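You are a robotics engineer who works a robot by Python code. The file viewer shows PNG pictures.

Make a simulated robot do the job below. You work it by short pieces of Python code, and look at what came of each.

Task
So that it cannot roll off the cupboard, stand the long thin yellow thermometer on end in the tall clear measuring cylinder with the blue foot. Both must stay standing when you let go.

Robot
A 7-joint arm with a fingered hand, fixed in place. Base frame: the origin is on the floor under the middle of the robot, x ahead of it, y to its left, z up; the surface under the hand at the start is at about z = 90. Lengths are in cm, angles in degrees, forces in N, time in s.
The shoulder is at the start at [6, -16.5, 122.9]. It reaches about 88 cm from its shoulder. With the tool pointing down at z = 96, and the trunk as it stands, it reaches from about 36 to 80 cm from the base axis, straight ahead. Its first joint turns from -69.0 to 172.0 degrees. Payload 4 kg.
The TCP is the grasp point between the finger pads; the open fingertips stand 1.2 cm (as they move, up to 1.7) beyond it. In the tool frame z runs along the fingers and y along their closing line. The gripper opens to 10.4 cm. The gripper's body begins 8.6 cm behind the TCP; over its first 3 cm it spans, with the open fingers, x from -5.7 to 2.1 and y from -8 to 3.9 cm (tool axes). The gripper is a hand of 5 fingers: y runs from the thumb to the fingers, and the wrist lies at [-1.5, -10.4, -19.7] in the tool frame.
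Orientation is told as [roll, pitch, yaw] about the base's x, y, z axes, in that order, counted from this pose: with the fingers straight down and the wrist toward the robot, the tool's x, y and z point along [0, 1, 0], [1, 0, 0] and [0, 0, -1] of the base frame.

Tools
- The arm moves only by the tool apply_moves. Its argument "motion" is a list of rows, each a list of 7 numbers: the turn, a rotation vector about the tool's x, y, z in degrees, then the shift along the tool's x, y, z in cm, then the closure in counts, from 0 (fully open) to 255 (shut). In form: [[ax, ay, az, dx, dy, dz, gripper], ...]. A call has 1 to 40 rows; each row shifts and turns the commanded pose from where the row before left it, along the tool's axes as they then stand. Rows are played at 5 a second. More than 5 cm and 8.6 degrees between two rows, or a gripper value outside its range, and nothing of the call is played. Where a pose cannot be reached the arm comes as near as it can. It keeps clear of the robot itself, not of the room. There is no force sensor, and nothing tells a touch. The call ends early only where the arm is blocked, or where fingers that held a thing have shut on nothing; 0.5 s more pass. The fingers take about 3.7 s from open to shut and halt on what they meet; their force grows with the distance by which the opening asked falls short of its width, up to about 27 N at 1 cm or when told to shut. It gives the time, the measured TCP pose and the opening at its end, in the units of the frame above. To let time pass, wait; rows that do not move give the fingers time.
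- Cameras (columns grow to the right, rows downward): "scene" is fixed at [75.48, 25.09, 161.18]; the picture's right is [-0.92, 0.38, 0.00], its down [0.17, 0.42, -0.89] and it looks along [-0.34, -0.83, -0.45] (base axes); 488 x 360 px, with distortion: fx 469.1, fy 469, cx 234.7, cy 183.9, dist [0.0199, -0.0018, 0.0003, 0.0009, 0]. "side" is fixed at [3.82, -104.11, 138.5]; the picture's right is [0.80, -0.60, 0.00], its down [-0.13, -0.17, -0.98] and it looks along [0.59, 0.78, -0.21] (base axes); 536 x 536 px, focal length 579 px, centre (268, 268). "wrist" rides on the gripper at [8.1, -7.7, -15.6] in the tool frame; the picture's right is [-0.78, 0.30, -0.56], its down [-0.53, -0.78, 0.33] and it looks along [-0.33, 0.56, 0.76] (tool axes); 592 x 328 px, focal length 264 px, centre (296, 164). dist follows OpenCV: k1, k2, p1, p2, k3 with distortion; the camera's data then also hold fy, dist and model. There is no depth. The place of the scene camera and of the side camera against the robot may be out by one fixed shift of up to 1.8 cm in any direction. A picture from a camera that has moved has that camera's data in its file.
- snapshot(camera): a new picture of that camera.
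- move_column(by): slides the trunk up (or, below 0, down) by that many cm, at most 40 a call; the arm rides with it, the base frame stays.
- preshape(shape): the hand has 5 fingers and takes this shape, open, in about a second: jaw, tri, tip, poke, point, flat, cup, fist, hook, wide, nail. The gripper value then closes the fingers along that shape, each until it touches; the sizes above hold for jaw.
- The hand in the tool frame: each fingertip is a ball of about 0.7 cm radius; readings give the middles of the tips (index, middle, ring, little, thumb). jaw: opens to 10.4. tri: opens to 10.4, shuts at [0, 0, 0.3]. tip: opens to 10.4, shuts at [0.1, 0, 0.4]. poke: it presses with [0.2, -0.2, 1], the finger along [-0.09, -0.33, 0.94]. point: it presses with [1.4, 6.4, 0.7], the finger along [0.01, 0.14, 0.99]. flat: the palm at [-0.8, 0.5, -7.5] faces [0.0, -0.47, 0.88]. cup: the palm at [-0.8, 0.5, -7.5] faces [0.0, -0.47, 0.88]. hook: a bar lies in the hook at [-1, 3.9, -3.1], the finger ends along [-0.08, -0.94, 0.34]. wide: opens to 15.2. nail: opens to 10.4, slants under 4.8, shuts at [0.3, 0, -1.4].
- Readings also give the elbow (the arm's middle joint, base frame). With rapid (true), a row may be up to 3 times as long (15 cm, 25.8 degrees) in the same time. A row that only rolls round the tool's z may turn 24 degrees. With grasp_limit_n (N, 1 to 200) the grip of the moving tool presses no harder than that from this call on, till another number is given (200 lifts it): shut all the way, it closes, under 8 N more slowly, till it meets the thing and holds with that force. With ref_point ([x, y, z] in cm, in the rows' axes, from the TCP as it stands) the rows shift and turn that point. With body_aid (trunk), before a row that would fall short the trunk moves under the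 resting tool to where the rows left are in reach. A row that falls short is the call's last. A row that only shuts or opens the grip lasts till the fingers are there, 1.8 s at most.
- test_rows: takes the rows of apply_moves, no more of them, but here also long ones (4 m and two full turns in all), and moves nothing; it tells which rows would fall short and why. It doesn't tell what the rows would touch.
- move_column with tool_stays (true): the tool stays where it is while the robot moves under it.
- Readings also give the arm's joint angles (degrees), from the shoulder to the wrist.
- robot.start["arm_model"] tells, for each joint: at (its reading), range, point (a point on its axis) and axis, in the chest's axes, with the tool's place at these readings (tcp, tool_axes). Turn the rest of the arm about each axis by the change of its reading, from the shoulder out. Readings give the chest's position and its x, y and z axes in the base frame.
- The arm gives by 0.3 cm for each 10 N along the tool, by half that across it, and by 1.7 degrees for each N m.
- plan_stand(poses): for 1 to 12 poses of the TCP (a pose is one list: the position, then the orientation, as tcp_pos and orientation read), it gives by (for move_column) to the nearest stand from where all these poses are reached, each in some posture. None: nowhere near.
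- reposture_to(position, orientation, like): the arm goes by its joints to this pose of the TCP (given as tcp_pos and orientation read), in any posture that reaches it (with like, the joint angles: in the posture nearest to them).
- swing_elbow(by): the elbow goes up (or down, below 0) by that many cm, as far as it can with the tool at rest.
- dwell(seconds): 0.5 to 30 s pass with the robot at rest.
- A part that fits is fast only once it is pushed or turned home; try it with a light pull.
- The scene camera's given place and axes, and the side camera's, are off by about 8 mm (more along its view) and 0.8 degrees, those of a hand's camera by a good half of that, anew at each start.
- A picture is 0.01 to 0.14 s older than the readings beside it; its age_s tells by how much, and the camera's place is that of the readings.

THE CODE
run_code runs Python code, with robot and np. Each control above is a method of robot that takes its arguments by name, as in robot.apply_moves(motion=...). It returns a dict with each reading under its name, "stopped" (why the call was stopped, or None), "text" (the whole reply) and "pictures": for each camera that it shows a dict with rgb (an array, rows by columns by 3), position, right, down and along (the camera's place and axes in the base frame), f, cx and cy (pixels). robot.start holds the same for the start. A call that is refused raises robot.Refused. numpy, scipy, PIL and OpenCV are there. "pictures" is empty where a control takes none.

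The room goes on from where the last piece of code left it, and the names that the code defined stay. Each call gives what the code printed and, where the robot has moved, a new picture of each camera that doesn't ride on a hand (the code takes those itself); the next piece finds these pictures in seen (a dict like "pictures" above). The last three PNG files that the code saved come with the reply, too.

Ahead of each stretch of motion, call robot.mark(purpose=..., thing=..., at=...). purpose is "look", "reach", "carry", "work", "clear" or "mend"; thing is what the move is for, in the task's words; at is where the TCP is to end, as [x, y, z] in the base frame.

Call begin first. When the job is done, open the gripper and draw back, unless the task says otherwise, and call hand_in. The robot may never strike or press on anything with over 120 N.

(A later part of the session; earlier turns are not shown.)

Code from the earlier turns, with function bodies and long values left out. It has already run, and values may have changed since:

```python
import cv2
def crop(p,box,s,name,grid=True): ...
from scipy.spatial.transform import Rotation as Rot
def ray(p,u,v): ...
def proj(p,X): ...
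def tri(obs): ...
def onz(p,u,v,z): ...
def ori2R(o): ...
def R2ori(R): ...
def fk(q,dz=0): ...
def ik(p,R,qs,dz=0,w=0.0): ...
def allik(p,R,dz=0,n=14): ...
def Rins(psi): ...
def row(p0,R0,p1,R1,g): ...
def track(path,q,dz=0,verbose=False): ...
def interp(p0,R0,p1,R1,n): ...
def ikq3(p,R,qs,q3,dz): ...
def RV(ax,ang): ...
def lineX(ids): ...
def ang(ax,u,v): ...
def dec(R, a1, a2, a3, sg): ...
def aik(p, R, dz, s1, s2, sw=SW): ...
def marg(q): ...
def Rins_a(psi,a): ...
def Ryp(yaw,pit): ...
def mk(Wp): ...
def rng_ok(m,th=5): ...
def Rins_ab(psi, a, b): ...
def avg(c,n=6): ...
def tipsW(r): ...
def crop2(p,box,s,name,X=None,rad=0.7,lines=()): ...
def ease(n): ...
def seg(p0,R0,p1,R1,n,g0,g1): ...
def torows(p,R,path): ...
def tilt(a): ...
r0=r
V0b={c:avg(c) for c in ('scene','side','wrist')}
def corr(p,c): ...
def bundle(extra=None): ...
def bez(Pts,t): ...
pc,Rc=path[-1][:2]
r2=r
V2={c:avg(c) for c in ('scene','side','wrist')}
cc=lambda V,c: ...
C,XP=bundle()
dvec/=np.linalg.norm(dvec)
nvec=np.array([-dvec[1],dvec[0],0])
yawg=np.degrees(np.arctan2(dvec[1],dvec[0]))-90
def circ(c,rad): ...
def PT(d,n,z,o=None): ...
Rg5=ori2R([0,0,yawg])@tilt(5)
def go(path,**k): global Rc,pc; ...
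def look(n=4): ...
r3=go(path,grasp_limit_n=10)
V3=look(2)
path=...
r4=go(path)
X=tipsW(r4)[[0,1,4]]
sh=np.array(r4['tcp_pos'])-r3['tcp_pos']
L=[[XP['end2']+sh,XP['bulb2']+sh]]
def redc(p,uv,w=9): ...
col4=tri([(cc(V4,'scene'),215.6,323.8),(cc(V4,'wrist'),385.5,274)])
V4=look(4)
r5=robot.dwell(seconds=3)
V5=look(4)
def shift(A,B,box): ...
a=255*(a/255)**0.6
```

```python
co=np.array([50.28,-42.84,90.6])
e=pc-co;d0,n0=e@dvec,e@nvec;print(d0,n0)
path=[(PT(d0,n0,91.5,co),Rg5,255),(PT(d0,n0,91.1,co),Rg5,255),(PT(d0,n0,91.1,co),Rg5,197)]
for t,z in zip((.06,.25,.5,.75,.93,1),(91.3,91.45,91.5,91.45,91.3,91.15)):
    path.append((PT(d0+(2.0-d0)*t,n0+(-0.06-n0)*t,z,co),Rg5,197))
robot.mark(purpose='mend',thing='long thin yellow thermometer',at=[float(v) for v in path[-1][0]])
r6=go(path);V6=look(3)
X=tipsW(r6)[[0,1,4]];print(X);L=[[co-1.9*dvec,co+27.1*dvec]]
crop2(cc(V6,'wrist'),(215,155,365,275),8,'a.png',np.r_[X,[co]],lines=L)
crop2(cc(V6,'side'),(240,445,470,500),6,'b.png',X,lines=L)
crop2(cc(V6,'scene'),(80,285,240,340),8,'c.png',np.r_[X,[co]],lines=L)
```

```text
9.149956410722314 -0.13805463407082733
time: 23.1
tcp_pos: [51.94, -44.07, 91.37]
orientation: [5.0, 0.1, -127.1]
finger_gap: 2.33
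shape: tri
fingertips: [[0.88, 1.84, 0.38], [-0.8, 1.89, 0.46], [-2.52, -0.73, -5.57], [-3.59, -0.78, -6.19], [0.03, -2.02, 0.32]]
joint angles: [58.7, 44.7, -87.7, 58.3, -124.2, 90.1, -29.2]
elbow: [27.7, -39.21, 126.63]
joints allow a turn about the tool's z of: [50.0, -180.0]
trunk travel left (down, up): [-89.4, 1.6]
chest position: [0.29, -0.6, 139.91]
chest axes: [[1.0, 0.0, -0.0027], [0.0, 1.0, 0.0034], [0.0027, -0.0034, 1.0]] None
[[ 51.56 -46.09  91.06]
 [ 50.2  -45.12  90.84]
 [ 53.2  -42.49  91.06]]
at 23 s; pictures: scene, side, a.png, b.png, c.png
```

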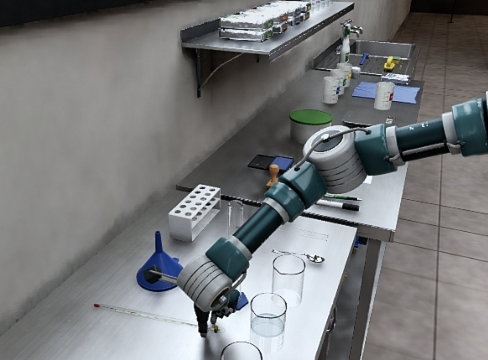

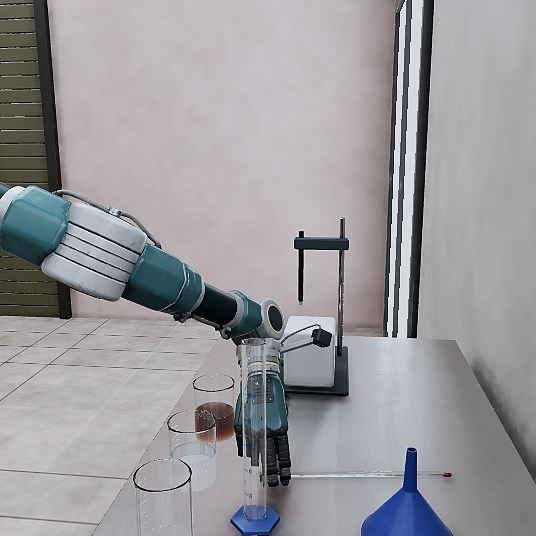

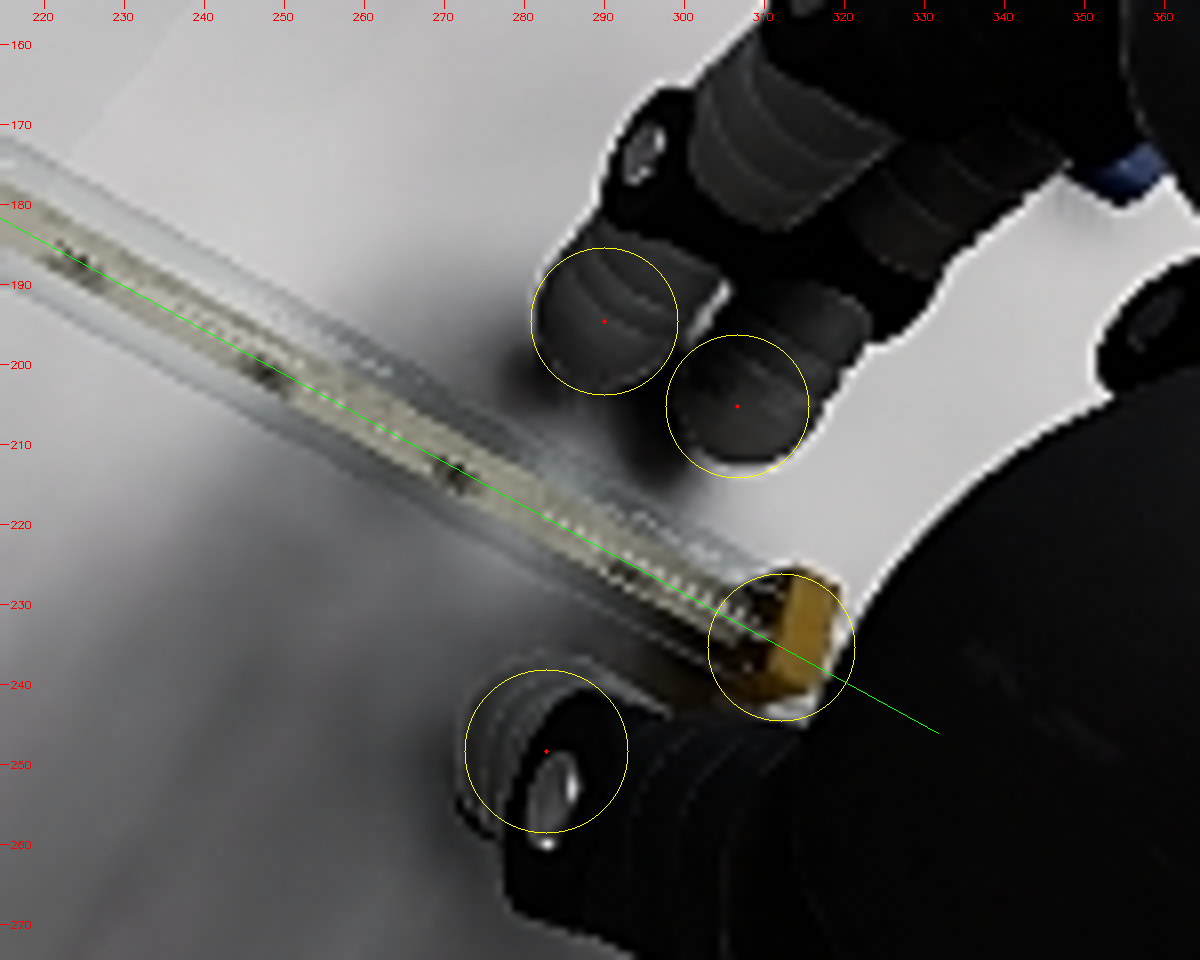

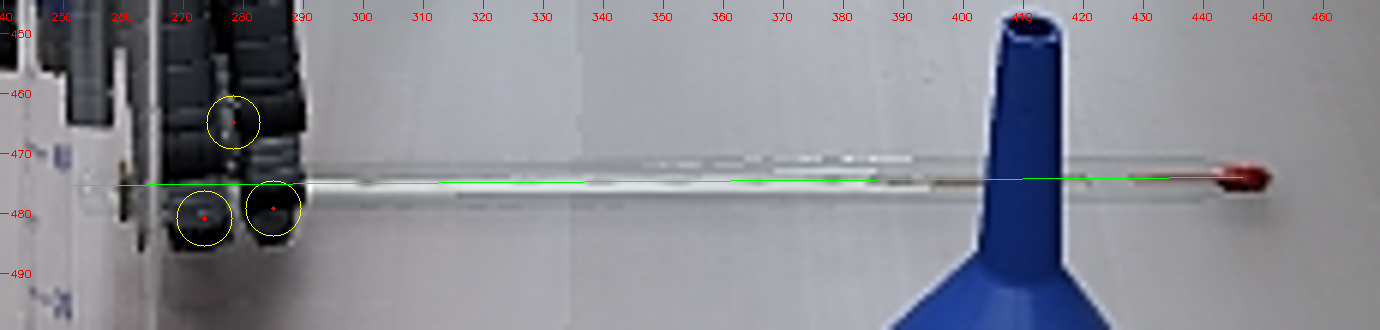

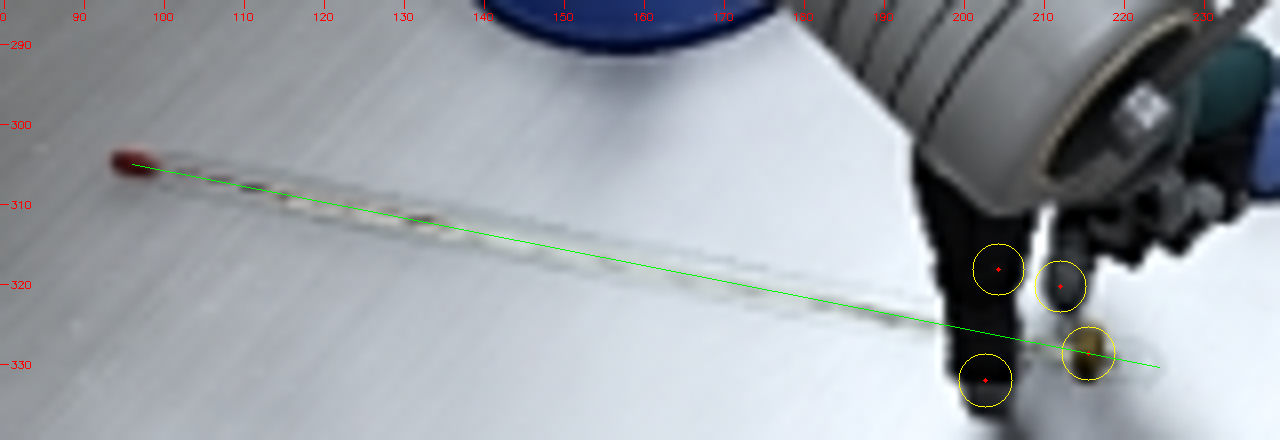

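```python
path=[(PT(1.95,-0.08,90.8,co),Rg5,197),(PT(1.95,-0.08,90.62,co),Rg5,197),(PT(1.95,-0.08,90.62,co),Rg5,255)]
robot.mark(purpose='reach',thing='long thin yellow thermometer',at=[float(v) for v in path[-1][0]])
r7=go(path,grasp_limit_n=12);V7=look(3)
X=tipsW(r7)[[0,1,4]];print(X);L=[[co-1.9*dvec,co+27.1*dvec]]
crop2(cc(V7,'wrist'),(215,155,365,275),8,'a.png',np.r_[X,[co]],lines=L)
crop2(cc(V7,'side'),(240,445,470,500),6,'b.png',X,lines=L)
sw=np.arange(40,150,2.5);ys=list(range(-130,1,10));print(ys)
for th,ex in ((0,1),(10,1),(20,1),(30,1),(40,2),(50,3),(60,5),(70,9),(80,16),(86,22),(90,27)):
    s=''
    for y in ys:
        q,El=aik(np.array([52,-44,91+26*np.sin(np.radians(th))+ex]),Ryp(y,th-6),17,1,-1,sw)
        if q is None: s+='    --   ';continue
        q[q[:,4]>60,4]-=360;q[q[:,6]>60,6]-=360
        m=marg(q);i=m.argmax();s+='%4d@%-4d'%(np.floor(m[i]),sw[i])
    print('%2d'%th,s)
```

```text
time: 25.3
tcp_pos: [51.99, -43.95, 91.28]
orientation: [5.2, 0.0, -127.1]
finger_gap: 0.65
shape: tri
fingertips: [[0.84, 0.92, 0.42], [-1.0, 1.0, 0.28], [-2.41, -0.72, -6.09], [-3.55, -0.83, -6.59], [-0.07, -1.01, 0.31]]
joint angles: [58.6, 44.2, -87.7, 57.3, -124.3, 89.7, -29.4]
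elbow: [28.1, -38.86, 126.44]
joints allow a turn about the tool's z of: [40.0, -180.0]
trunk travel left (down, up): [-89.4, 1.6]
chest position: [0.29, -0.4, 139.85]
chest axes: [[1.0, 0.0002, -0.0019], [-0.0002, 1.0, 0.0028], [0.0019, -0.0028, 1.0]] None
[[ 52.13 -45.21  90.94]
 [ 50.61 -44.16  90.91]
 [ 52.57 -43.12  90.96]]
[-130, -120, -110, -100, -90, -80, -70, -60, -50, -40, -30, -20, -10, 0]
 0   32@117   34@115   36@112   35@112   31@117   27@120   23@122   18@125   13@127   11@107   16@92    26@90    38@117    0@142 
10   27@120   28@117   30@115   32@112   35@112   35@112   30@115   26@115   23@117   20@120   18@120   19@105   26@95    33@115 
20   20@125   22@122   24@120   26@117   28@115   30@112   33@110   32@110   28@112   24@112   22@115   19@115   19@107   23@97  
30   12@135   15@130   17@125   20@122   22@120   24@117   26@115   28@112   31@110   27@110   24@112   20@112   17@112   16@107 
40     --      5@140    9@135   13@130   14@125   17@122   19@120   20@115   23@112   27@110   25@110   20@110   16@110   13@110 
50     --       --     -1@147    5@137    8@132   10@130   13@125   15@122   17@117   20@115   22@110   20@110   15@110   10@110 
60     --       --       --       --      1@140    4@135    7@130    9@127   11@122   13@120   15@115   19@110   13@110    8@110 
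70     --       --       --       --     -6@147   -2@142    1@137    4@132    5@130    8@125   10@120   13@115   13@112    7@110 
80     --       --       --       --       --     -8@147   -5@142   -2@137    1@135    3@130    5@125    7@120   12@112    7@110 
86     --       --       --       --       --    -12@147   -8@145   -5@142   -2@137    1@132    3@127    5@120    9@112    7@107 
90     --       --       --       --       --    -13@147   -9@147   -6@142   -3@137   -1@132    2@127    5@122    9@112    7@110
at 25 s; pictures: scene, side, a.png, b.png
```

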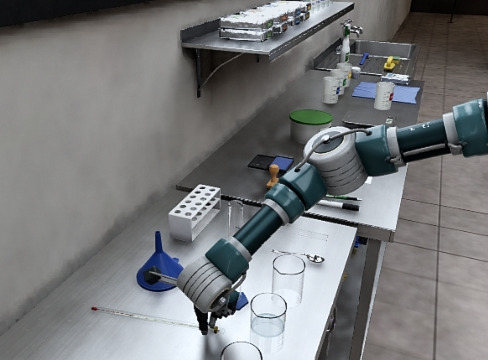

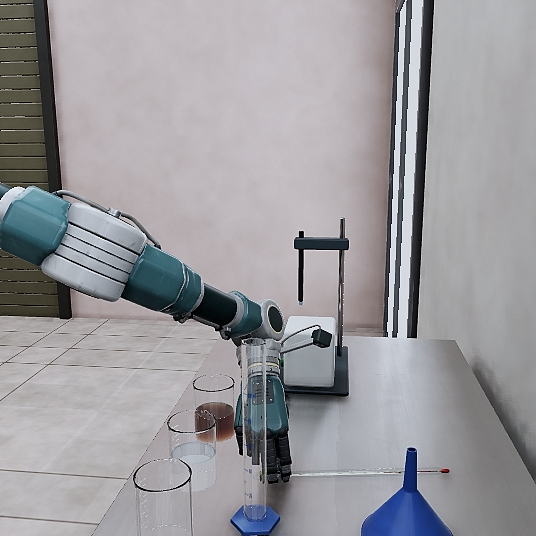

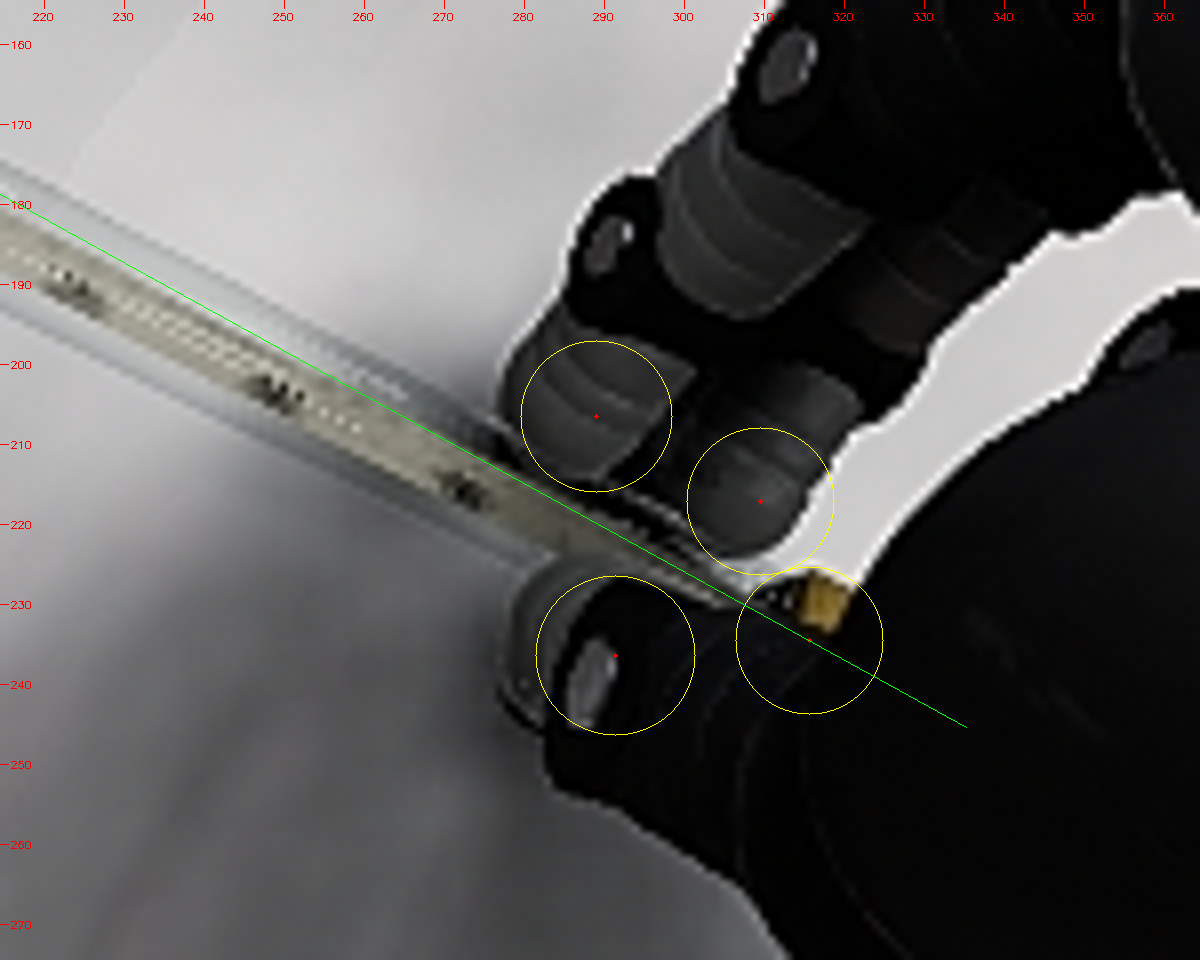

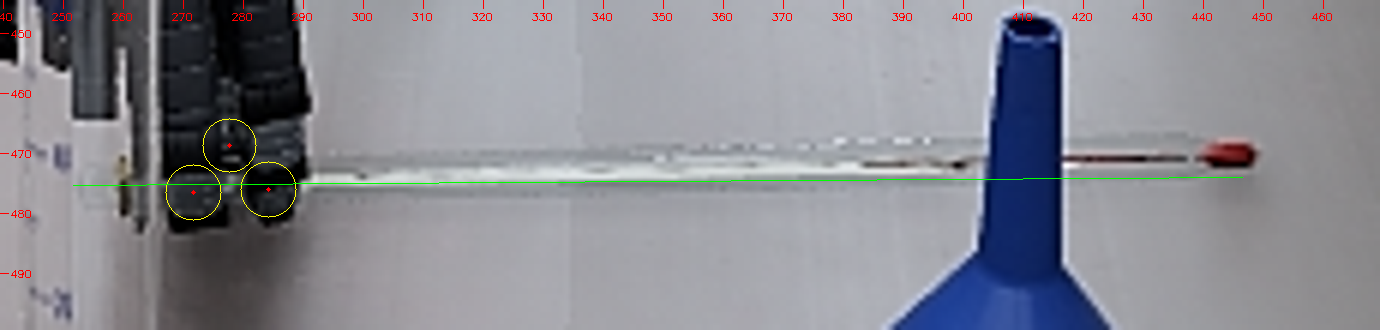

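```python
path=[(PT(1.95,-0.08,z,co),Ryp(yawg,-5+p),255) for z,p in zip((91.1,91.7,92.5,93.4,94.3,95),(0,.3,1,1.7,2.4,3))]
robot.mark(purpose='carry',thing='long thin yellow thermometer',at=[43.4,-49.8,117.5])
r8=go(path);V8=look(2)
X=tipsW(r8)[[0,1,4]];print(X)
def findbulb(V,g,w=(12,16)):
    o=[]
    for c,ww in zip(('scene','side'),w):
        uv=redc(V[c],proj(cc(V,c),g),ww);uv=redc(V[c],uv,7);o.append((cc(V,c),*uv))
    B,e=tri(o);print('bulb',B,np.round(e,2),[np.round(x[1:],1) for x in o]);return B
def intool(r,B):
    v=ori2R(r['orientation']).T@(B-r['tcp_pos']);u=v-[0,-0.05,0.75]
    print('tool',v,'a %.1f b %.1f'%(np.degrees(np.arctan2(u[2],u[0])),np.degrees(np.arcsin(u[1]/np.linalg.norm(u)))));return v
B7=findbulb(V7,co+27.1*dvec);intool(r7,B7)
B8=findbulb(V8,B7+[0,0,1.2]);intool(r8,B8)
crop2(cc(V8,'wrist'),(215,155,365,275),8,'a.png',X)
crop2(cc(V8,'side'),(240,425,470,500),6,'b.png',X)
```

```text
time: 27.2
tcp_pos: [51.75, -44.06, 95.3]
orientation: [2.1, -0.1, -127.2]
finger_gap: 0.38
shape: tri
fingertips: [[0.81, 0.58, 0.26], [-0.89, 0.58, 0.22], [-2.55, -0.49, -6.47], [-3.68, -0.47, -6.99], [0.0, -0.15, -0.02]]
joint angles: [62.0, 47.6, -86.8, 62.6, -121.8, 95.7, -31.9]
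elbow: [27.7, -40.2, 128.45]
joints allow a turn about the tool's z of: [50.0, -130.0]
trunk travel left (down, up): [-89.4, 1.6]
chest position: [0.3, -0.5, 140.04]
chest axes: [[1.0, 0.0, -0.0026], [0.0, 1.0, 0.0035], [0.0026, -0.0035, 1.0]] None
[[ 52.05 -45.02  95.07]
 [ 50.7  -43.99  95.05]
 [ 51.84 -43.94  95.32]]
bulb [ 72.43 -58.5   90.58] [0.02 0.02] [array([ 93.9, 308.2]), array([444.8, 470.5])]
tool [24.91 -0.72  2.97] a 5.1 b -1.5
bulb [ 72.01 -58.04  90.59] [0.02 0.02] [array([ 96.2, 309.1]), array([440.5, 470.1])]
tool [24.4  -1.12  5.61] a 11.3 b -2.5
at 27 s; pictures: scene, side, a.png, b.png
```

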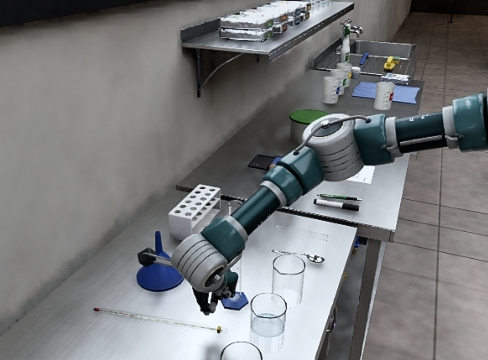

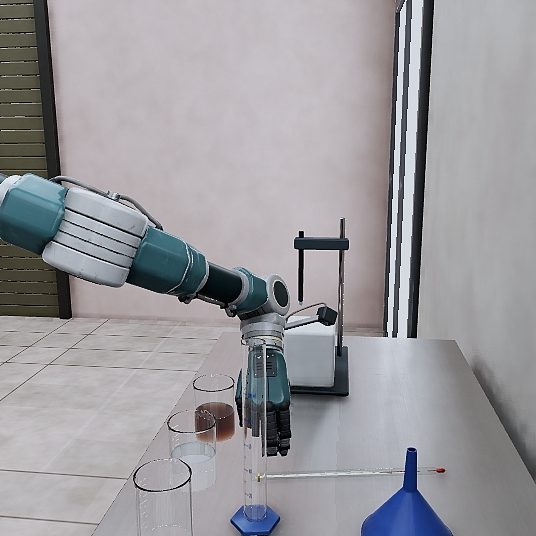

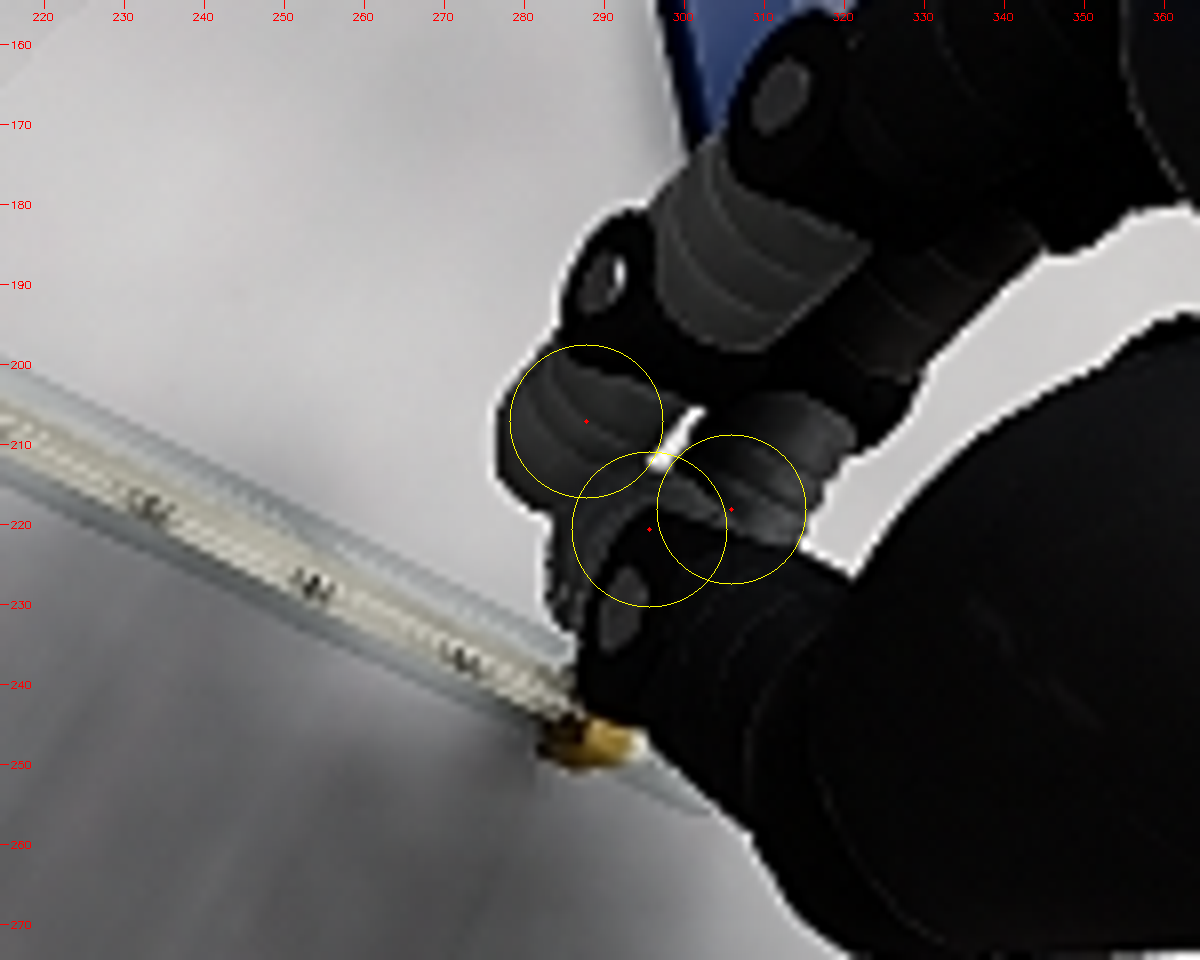

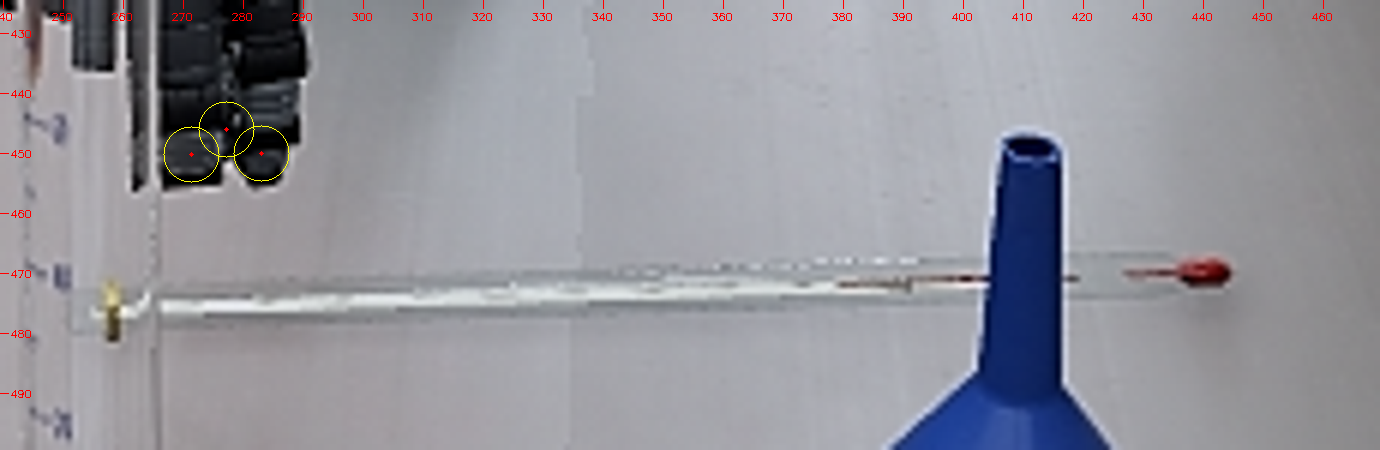

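```python
robot.mark(purpose='mend',thing='long thin yellow thermometer',at=[51.3,-44.2,89.5])
r=robot.preshape(shape='nail');print(r['text'])
V9=look(2)
crop2(cc(V9,'wrist'),(245,215,325,275),12,'a.png')
crop2(cc(V9,'scene'),(190,305,240,345),16,'b.png')
```

```text
time: 28.1
tcp_pos: [51.74, -44.07, 95.28]
orientation: [2.1, -0.1, -127.2]
finger_gap: 9.48
shape: nail
fingertips: [[0.26, 5.35, 0.4], [-0.96, -0.39, -4.65], [-2.5, -0.68, -5.49], [-3.6, -0.82, -6.18], [0.14, -5.63, 0.1]]
joint angles: [62.0, 47.6, -86.8, 62.5, -121.9, 95.7, -31.9]
elbow: [27.7, -40.2, 128.45]
trunk travel left (down, up): [-89.4, 1.6]
chest position: [0.3, -0.49, 140.04]
chest axes: [[1.0, 0.0, -0.0027], [0.0, 1.0, 0.0035], [0.0027, -0.0035, 1.0]]
at 30 s; pictures: scene, side, a.png, b.png
```

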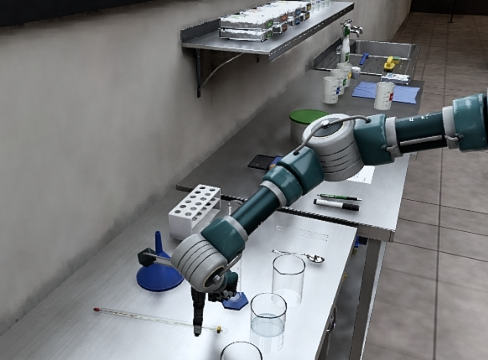

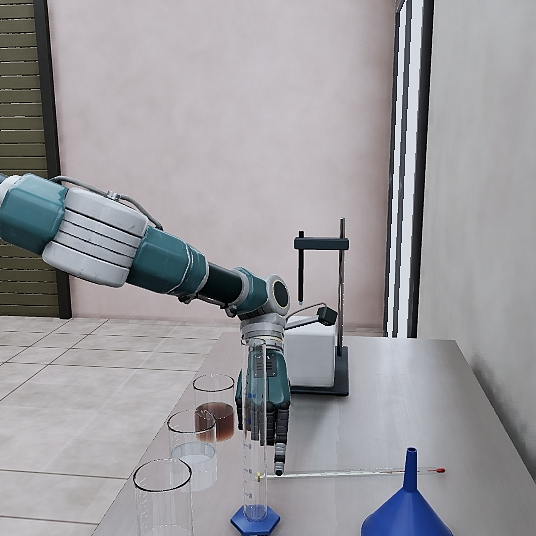

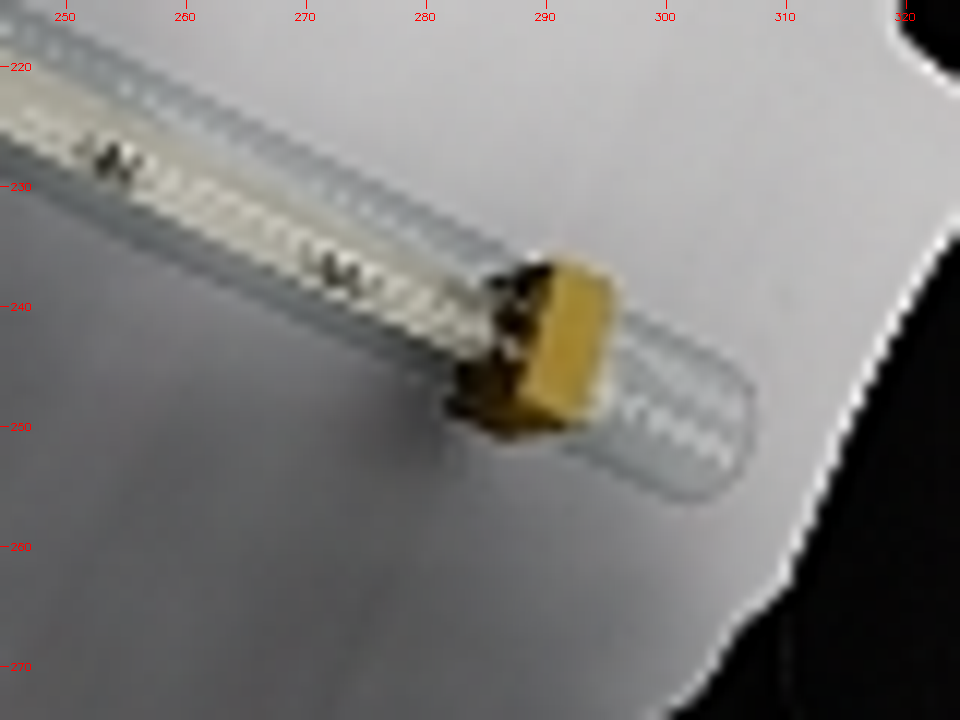

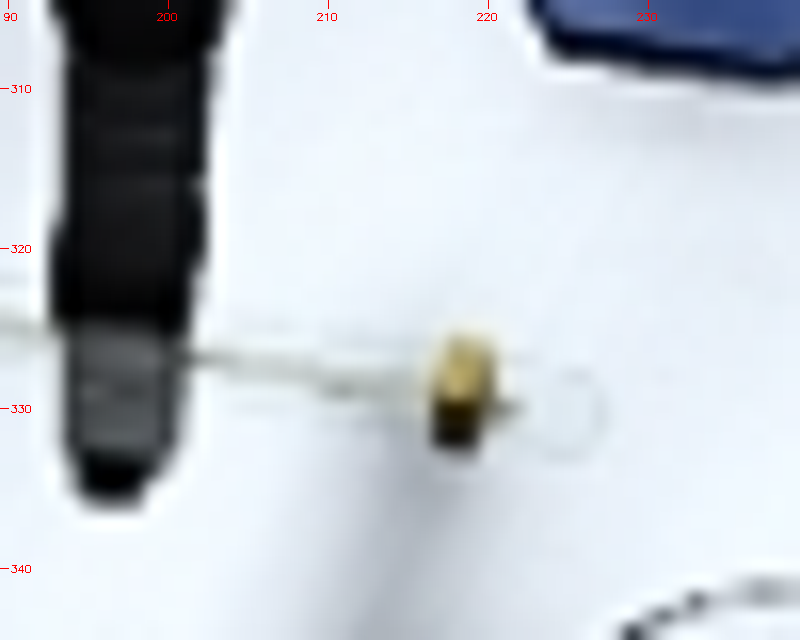

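```python
co,e=tri([(cc(V9,'scene'),218.3,329.1),(cc(V9,'wrist'),288.7,243.6)]);print(co,e)
B9=findbulb(V9,B8)
dvec=B9-co;dvec[2]=0;print(np.linalg.norm(dvec));dvec/=np.linalg.norm(dvec);nvec=np.array([-dvec[1],dvec[0],0])
yawg=np.degrees(np.arctan2(dvec[1],dvec[0]))-90;print(yawg)
for k in ('cyltop','b1','b2','b3','ftip'):
    e=XP[k]-co;print(k,'d %.2f n %.2f'%(e@dvec,e@nvec))
tgt=PT(2.0,-0.1,91.6,co);Rt=Ryp(yawg,-3)
path=[(p,R,198) for p,R,g in seg(pc,Rc,tgt,Rt,13,0,0)]
r10=go(path);V10=look(3)
X=tipsW(r10)[[0,4]];print(X);L=[[co-1.9*dvec,co+27.1*dvec]]
def gam(p,g=0.6): q=dict(p);q['rgb']=255*(p['rgb']/255.)**g;return q
crop2(gam(cc(V10,'wrist')),(235,150,365,275),8,'a.png',X,lines=L)
crop2(gam(cc(V10,'side')),(240,425,320,490),12,'b.png',X,lines=L)
crop2(gam(cc(V10,'scene')),(180,295,240,345),16,'c.png',X,lines=L)
```

```text
[ 49.85 -42.52  90.56] [np.float64(0.05635042611736704), np.float64(0.05635042611737025)]
bulb [ 72.02 -58.04  90.58] [0.02 0.02] [array([ 96.2, 309.1]), array([440.5, 470.1])]
27.05664372427899
-124.99576490342224
cyltop d -1.15 n -9.67
b1 d -12.46 n -13.32
b2 d -10.07 n 0.38
b3 d -7.52 n 14.29
ftip d 17.82 n -14.46
time: 35.1
tcp_pos: [51.37, -43.74, 91.83]
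orientation: [2.9, 0.2, -125.1]
finger_gap: 2.37
shape: nail
fingertips: [[0.29, 1.93, -1.43], [-0.9, -0.4, -4.75], [-2.5, -0.68, -5.49], [-3.6, -0.82, -6.18], [0.25, -1.86, -1.47]]
joint angles: [59.0, 45.9, -87.9, 60.5, -123.5, 90.9, -31.4]
elbow: [27.53, -39.62, 126.94]
joints allow a turn about the tool's z of: [50.0, -170.0]
trunk travel left (down, up): [-89.4, 1.6]
chest position: [0.3, -0.49, 140.04]
chest axes: [[1.0, 0.0, -0.0026], [0.0, 1.0, 0.0034], [0.0026, -0.0034, 1.0]] None
[[ 50.44 -45.45  93.27]
 [ 52.58 -42.32  93.32]]
at 35 s; pictures: scene, side, a.png, b.png, c.png
```

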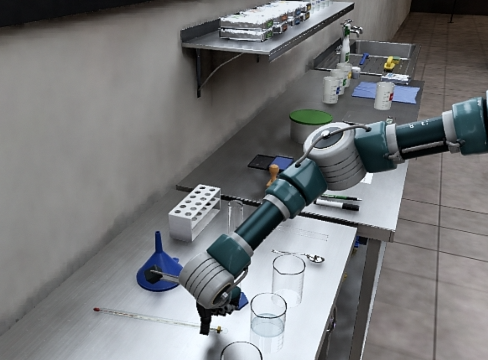

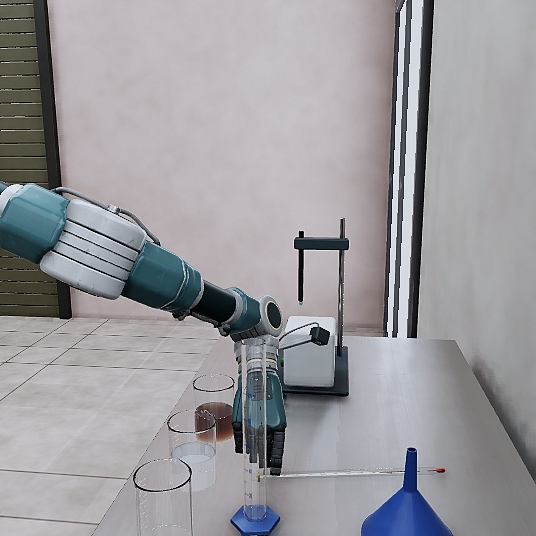

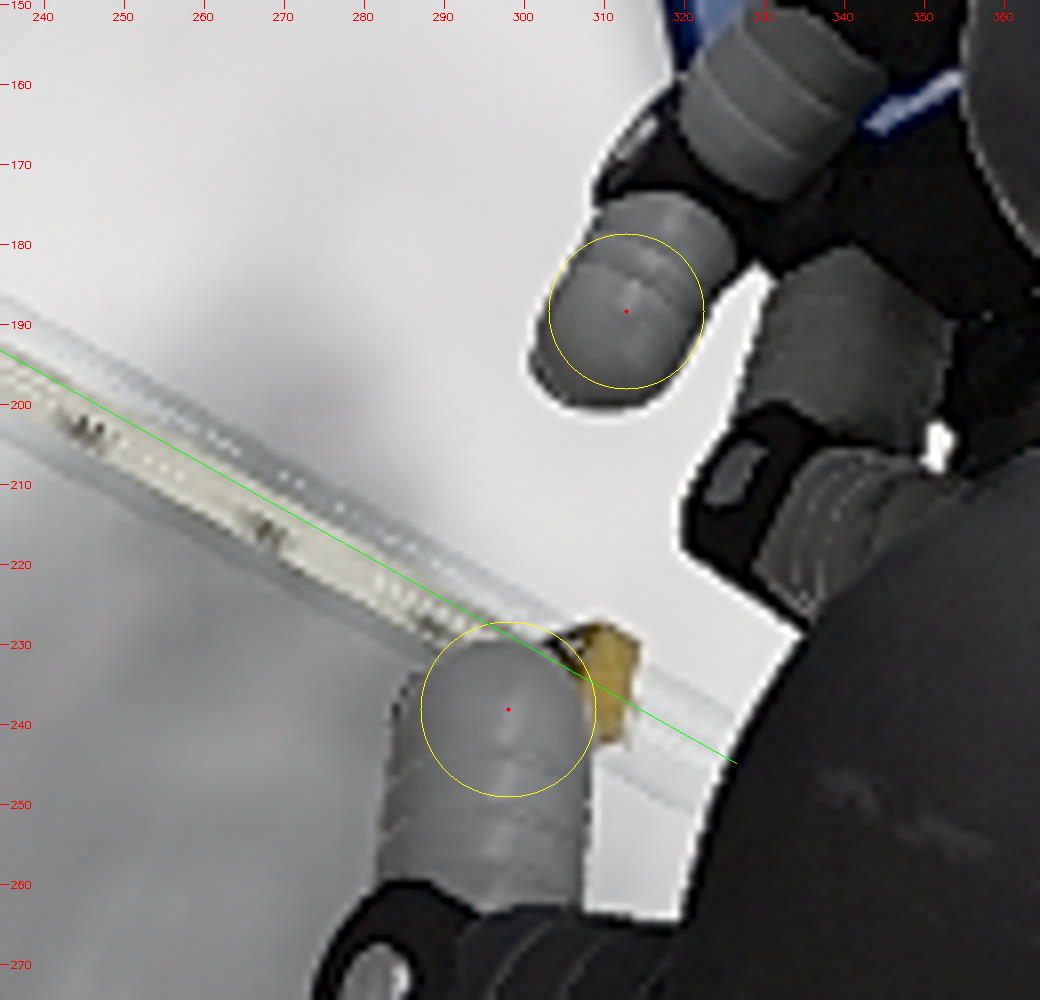

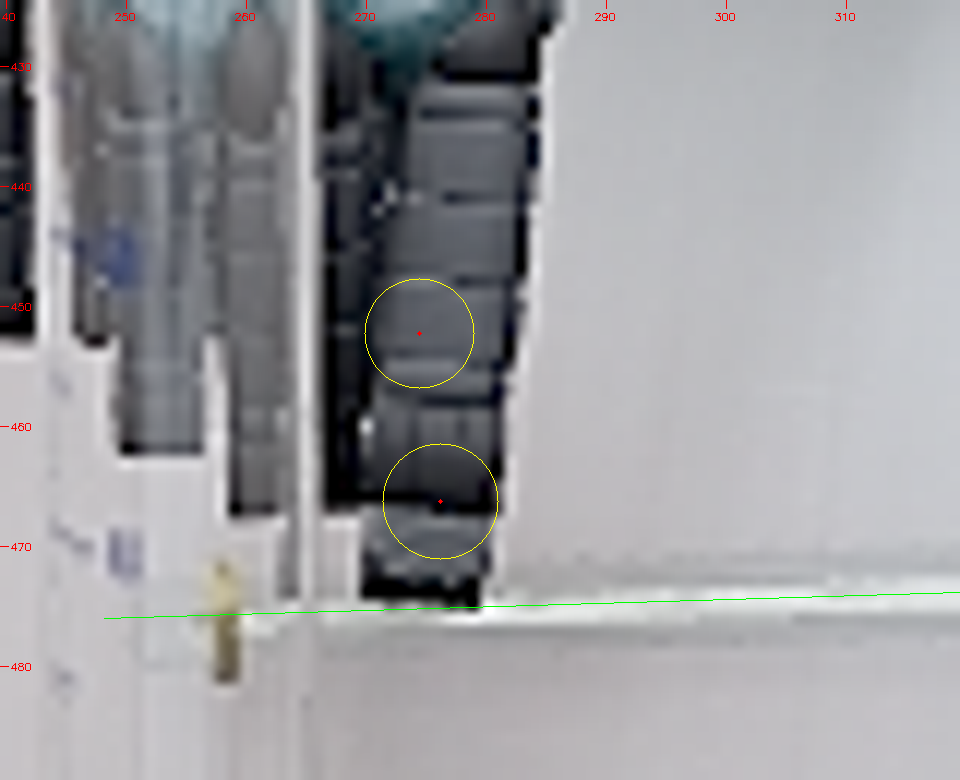

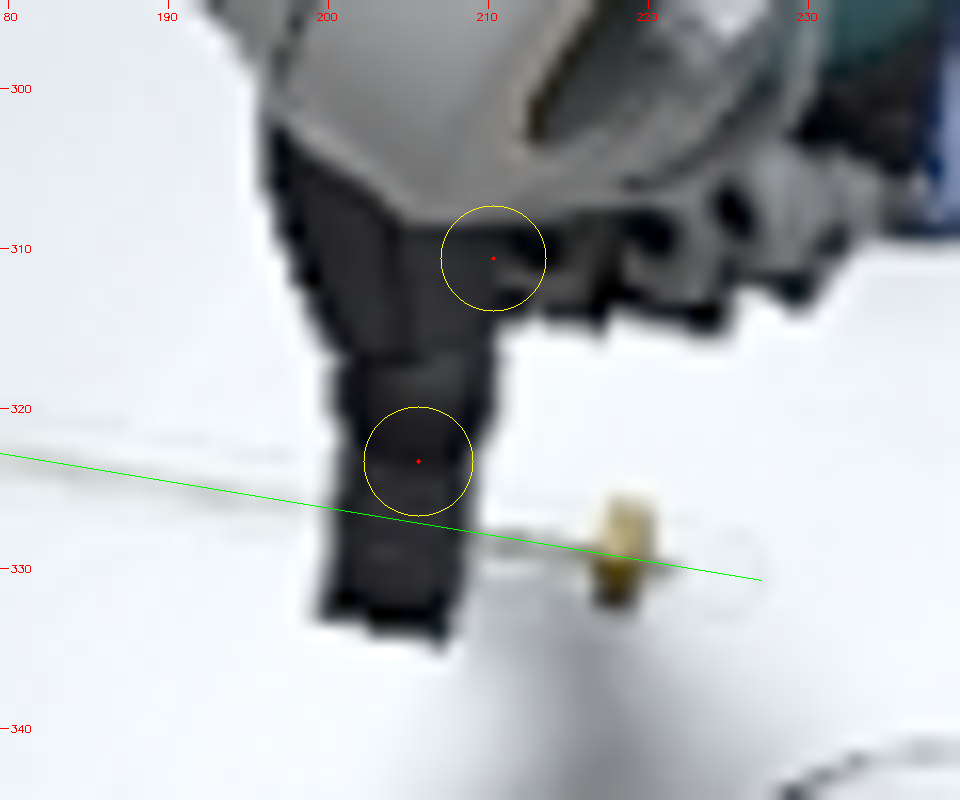

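```python
def toolx(V,r,c,uv,x):
    o,d=ray(cc(V,c),*uv);R=ori2R(r['orientation']);o=R.T@(o-r['tcp_pos']);d=R.T@d;return o+d*(x-o[0])/d[0]
for x in (-0.3,-0.1,0.1): print('middle DIP hub',toolx(V10,r10,'wrist',(326,209),x))
for x in (1.1,1.3): print('index DIP hub',toolx(V10,r10,'wrist',(313.5,167.5),x))
for x in (1.3,1.5): print('thumb IP hub',toolx(V10,r10,'wrist',(283,271),x))
for x in (-3.3,-3.5): print('ring DIP',toolx(V0b,r0,'side',(163.8,107.5),x),'PIP',toolx(V0b,r0,'side',(180,110),x-.4))
for x in (-4.5,-4.7): print('little DIP',toolx(V0b,r0,'side',(166,102),x),'PIP',toolx(V0b,r0,'side',(179,103.5),x-.6))
crop2(gam(cc(V10,'wrist'),0.45),(255,115,415,328),5,'a.png',tipsW(r10))
```

```text
middle DIP hub [-0.3   0.25 -2.81]
middle DIP hub [-0.1   0.07 -3.1 ]
middle DIP hub [ 0.1  -0.11 -3.39]
index DIP hub [ 1.1   3.03 -2.03]
index DIP hub [ 1.3   2.74 -2.4 ]
thumb IP hub [ 1.3  -4.38 -2.8 ]
thumb IP hub [ 1.5  -4.48 -3.16]
ring DIP [-3.3  -0.33 -3.85] PIP [-3.7   2.44 -3.51]
ring DIP [-3.5  -0.43 -3.84] PIP [-3.9   2.33 -3.5 ]
little DIP [-4.5  -0.52 -4.65] PIP [-5.1   1.52 -4.45]
little DIP [-4.7  -0.63 -4.63] PIP [-5.3   1.41 -4.44]
at 35 s; pictures: a.png
```

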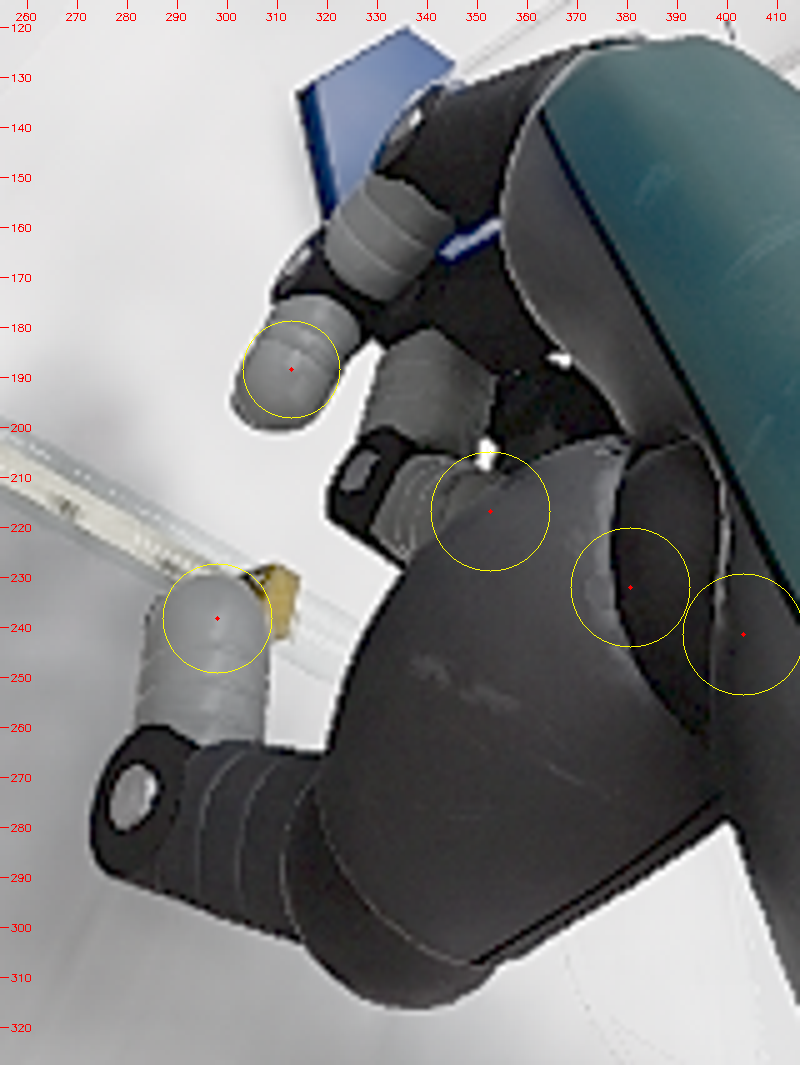

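```python
Rt=Ryp(yawg,-6);tm=np.array([0.27,0.03,-1.45])
off=np.array(r10['tcp_pos'])-pc;print(off)
tgt=PT(2.6,0.05,90.62,co)-Rt@tm-[0,0,0.23];print(tgt)
rv=Rot.from_matrix(Rc.T@Rt).as_rotvec()
path=[]
for th,tz in ((.45,.2),(.85,.52),(1,.8),(1,.95),(1,1)):
    p=pc+(tgt-pc)*[th,th,tz];path.append((p,Rc@Rot.from_rotvec(rv*th).as_matrix(),198))
robot.mark(purpose='mend',thing='long thin yellow thermometer',at=[float(v) for v in tgt])
r11=go(path);V11=look(2)
X=tipsW(r11)[[0,4]];print(X,(X-co)@nvec)
crop2(gam(cc(V11,'wrist')),(235,150,365,275),8,'a.png',X,lines=L)
crop2(gam(cc(V11,'side')),(240,435,320,500),12,'b.png',X,lines=L)
```

```text
[-0.06  0.01  0.23]
[ 51.93 -43.88  88.92]
time: 36.3
tcp_pos: [51.95, -43.92, 89.3]
orientation: [6.2, 0.1, -124.8]
finger_gap: 2.38
shape: nail
fingertips: [[0.29, 1.93, -1.43], [-0.9, -0.4, -4.75], [-2.5, -0.68, -5.49], [-3.6, -0.82, -6.18], [0.25, -1.86, -1.47]]
joint angles: [57.0, 43.4, -88.8, 56.8, -126.1, 86.6, -29.1]
elbow: [27.68, -38.5, 125.78]
joints allow a turn about the tool's z of: [40.0, -80.0]
trunk travel left (down, up): [-89.4, 1.6]
chest position: [0.28, -0.46, 140.05]
chest axes: [[1.0, 0.0, -0.0025], [0.0, 1.0, 0.0032], [0.0025, -0.0032, 1.0]] None
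[[ 50.96 -45.58  90.75]
 [ 53.08 -42.45  90.79]] [-1.87  1.92]
at 36 s; pictures: scene, side, a.png, b.png
```

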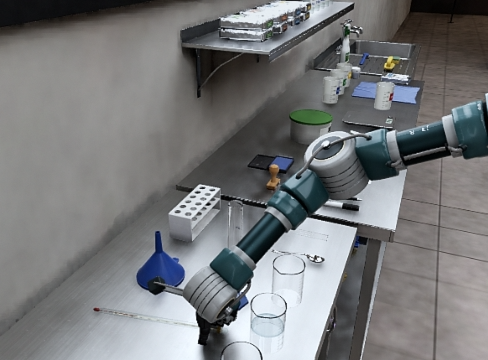

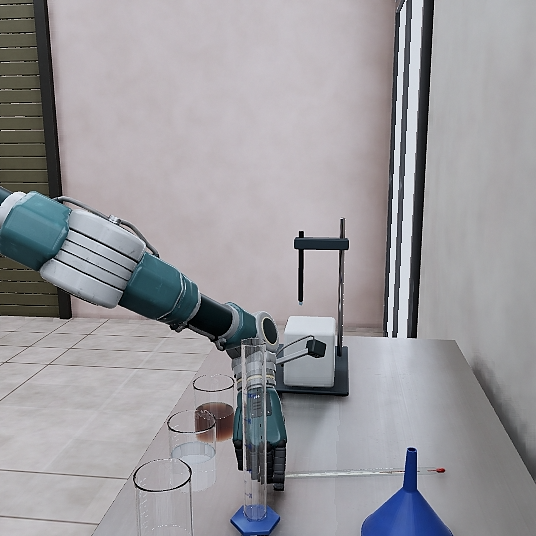

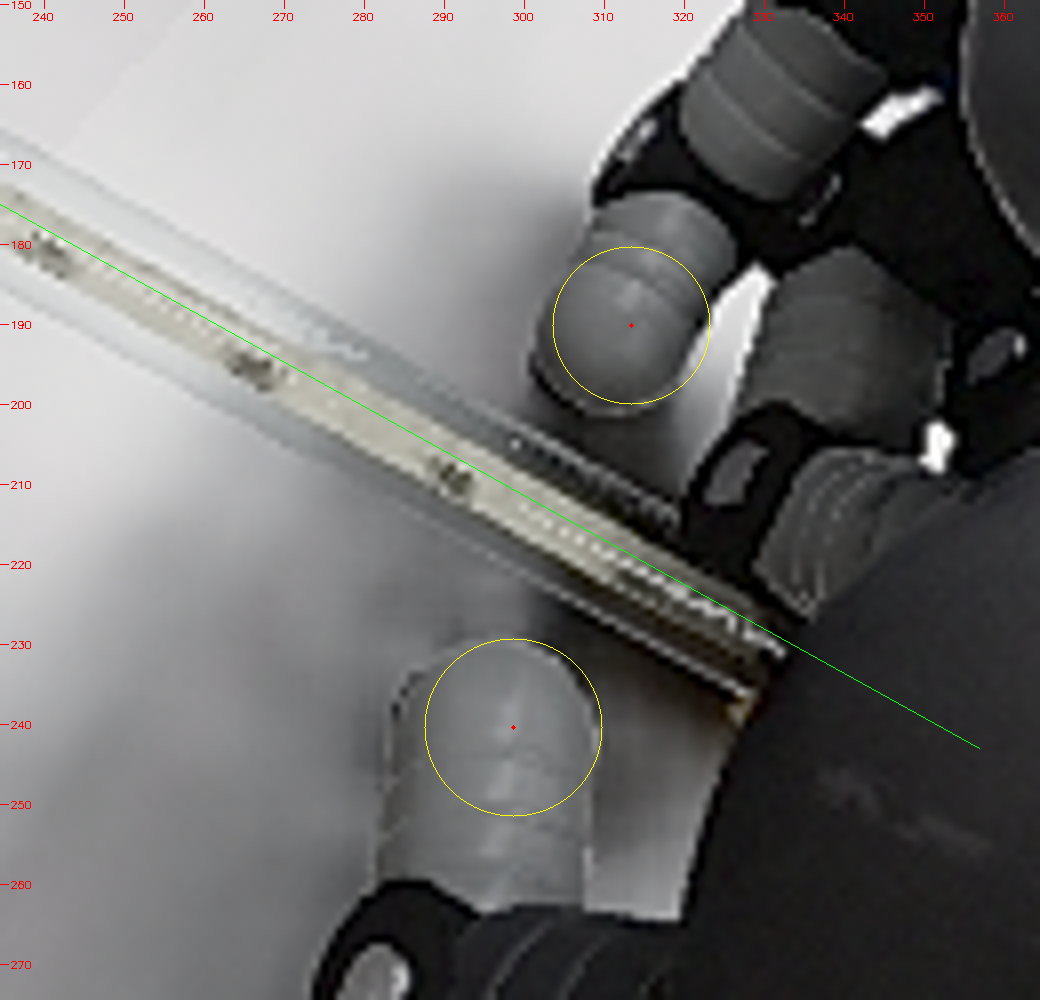

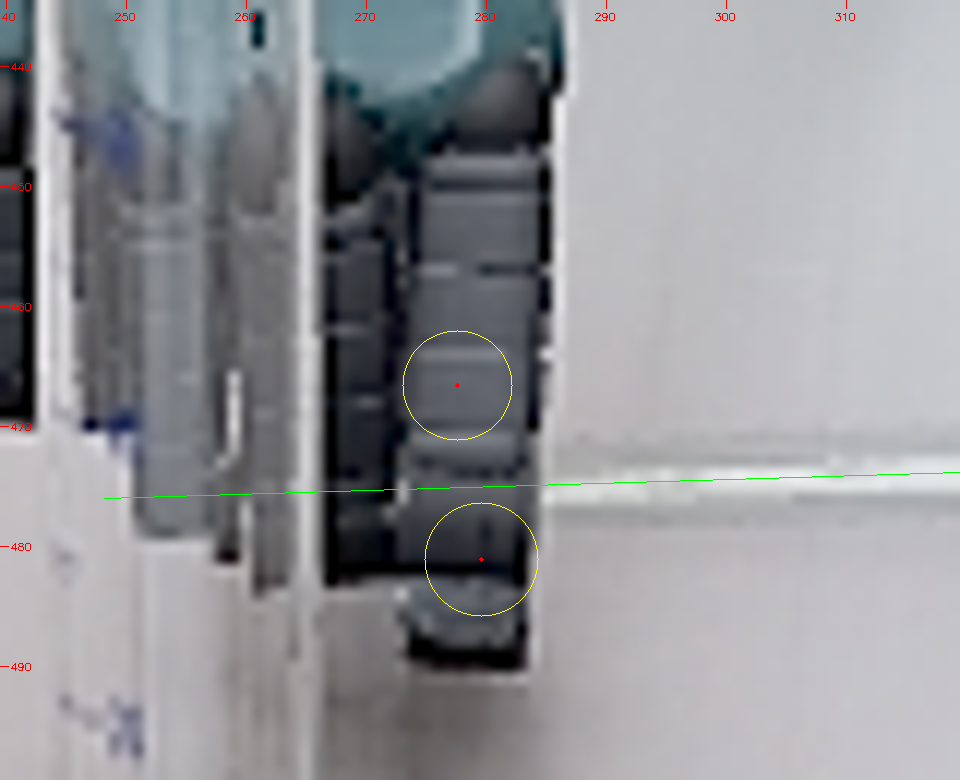

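```python
p=pc-[0,0,0.15]
r12=go([(p,Rc,198),(p,Rc,255)],grasp_limit_n=5);V12=look(2)
X=tipsW(r12)[[0,4]];print(X,(X-co)@nvec)
B12=findbulb(V12,B9)
crop2(gam(cc(V12,'wrist')),(235,150,365,275),8,'a.png',X,lines=L)
crop2(gam(cc(V12,'side')),(240,435,320,500),12,'b.png',X,lines=L)
crop2(gam(cc(V12,'scene')),(180,305,240,355),16,'c.png',X,lines=L)
```

```text
time: 38.2
tcp_pos: [52.06, -43.99, 89.17]
orientation: [6.2, 0.0, -124.8]
finger_gap: 0.83
shape: nail
fingertips: [[0.45, 0.96, -1.44], [-0.92, -0.43, -5.24], [-2.53, -0.68, -5.96], [-3.59, -0.7, -6.65], [0.22, -1.17, -1.58]]
joint angles: [56.9, 43.0, -88.8, 56.0, -126.1, 86.4, -29.3]
elbow: [28.05, -38.05, 125.54]
joints allow a turn about the tool's z of: [40.0, -80.0]
trunk travel left (down, up): [-89.4, 1.6]
chest position: [0.25, -0.42, 139.86]
chest axes: [[1.0, 0.0, -0.0021], [0.0, 1.0, 0.003], [0.0021, -0.003, 1.0]] None
[[ 51.75 -44.94  90.65]
 [ 52.77 -43.06  90.76]] [-0.89  1.24]
bulb [ 72.05 -58.01  90.58] [0.02 0.02] [array([ 95.9, 309.1]), array([440.3, 470. ])]
at 38 s; pictures: scene, side, a.png, b.png, c.png
```

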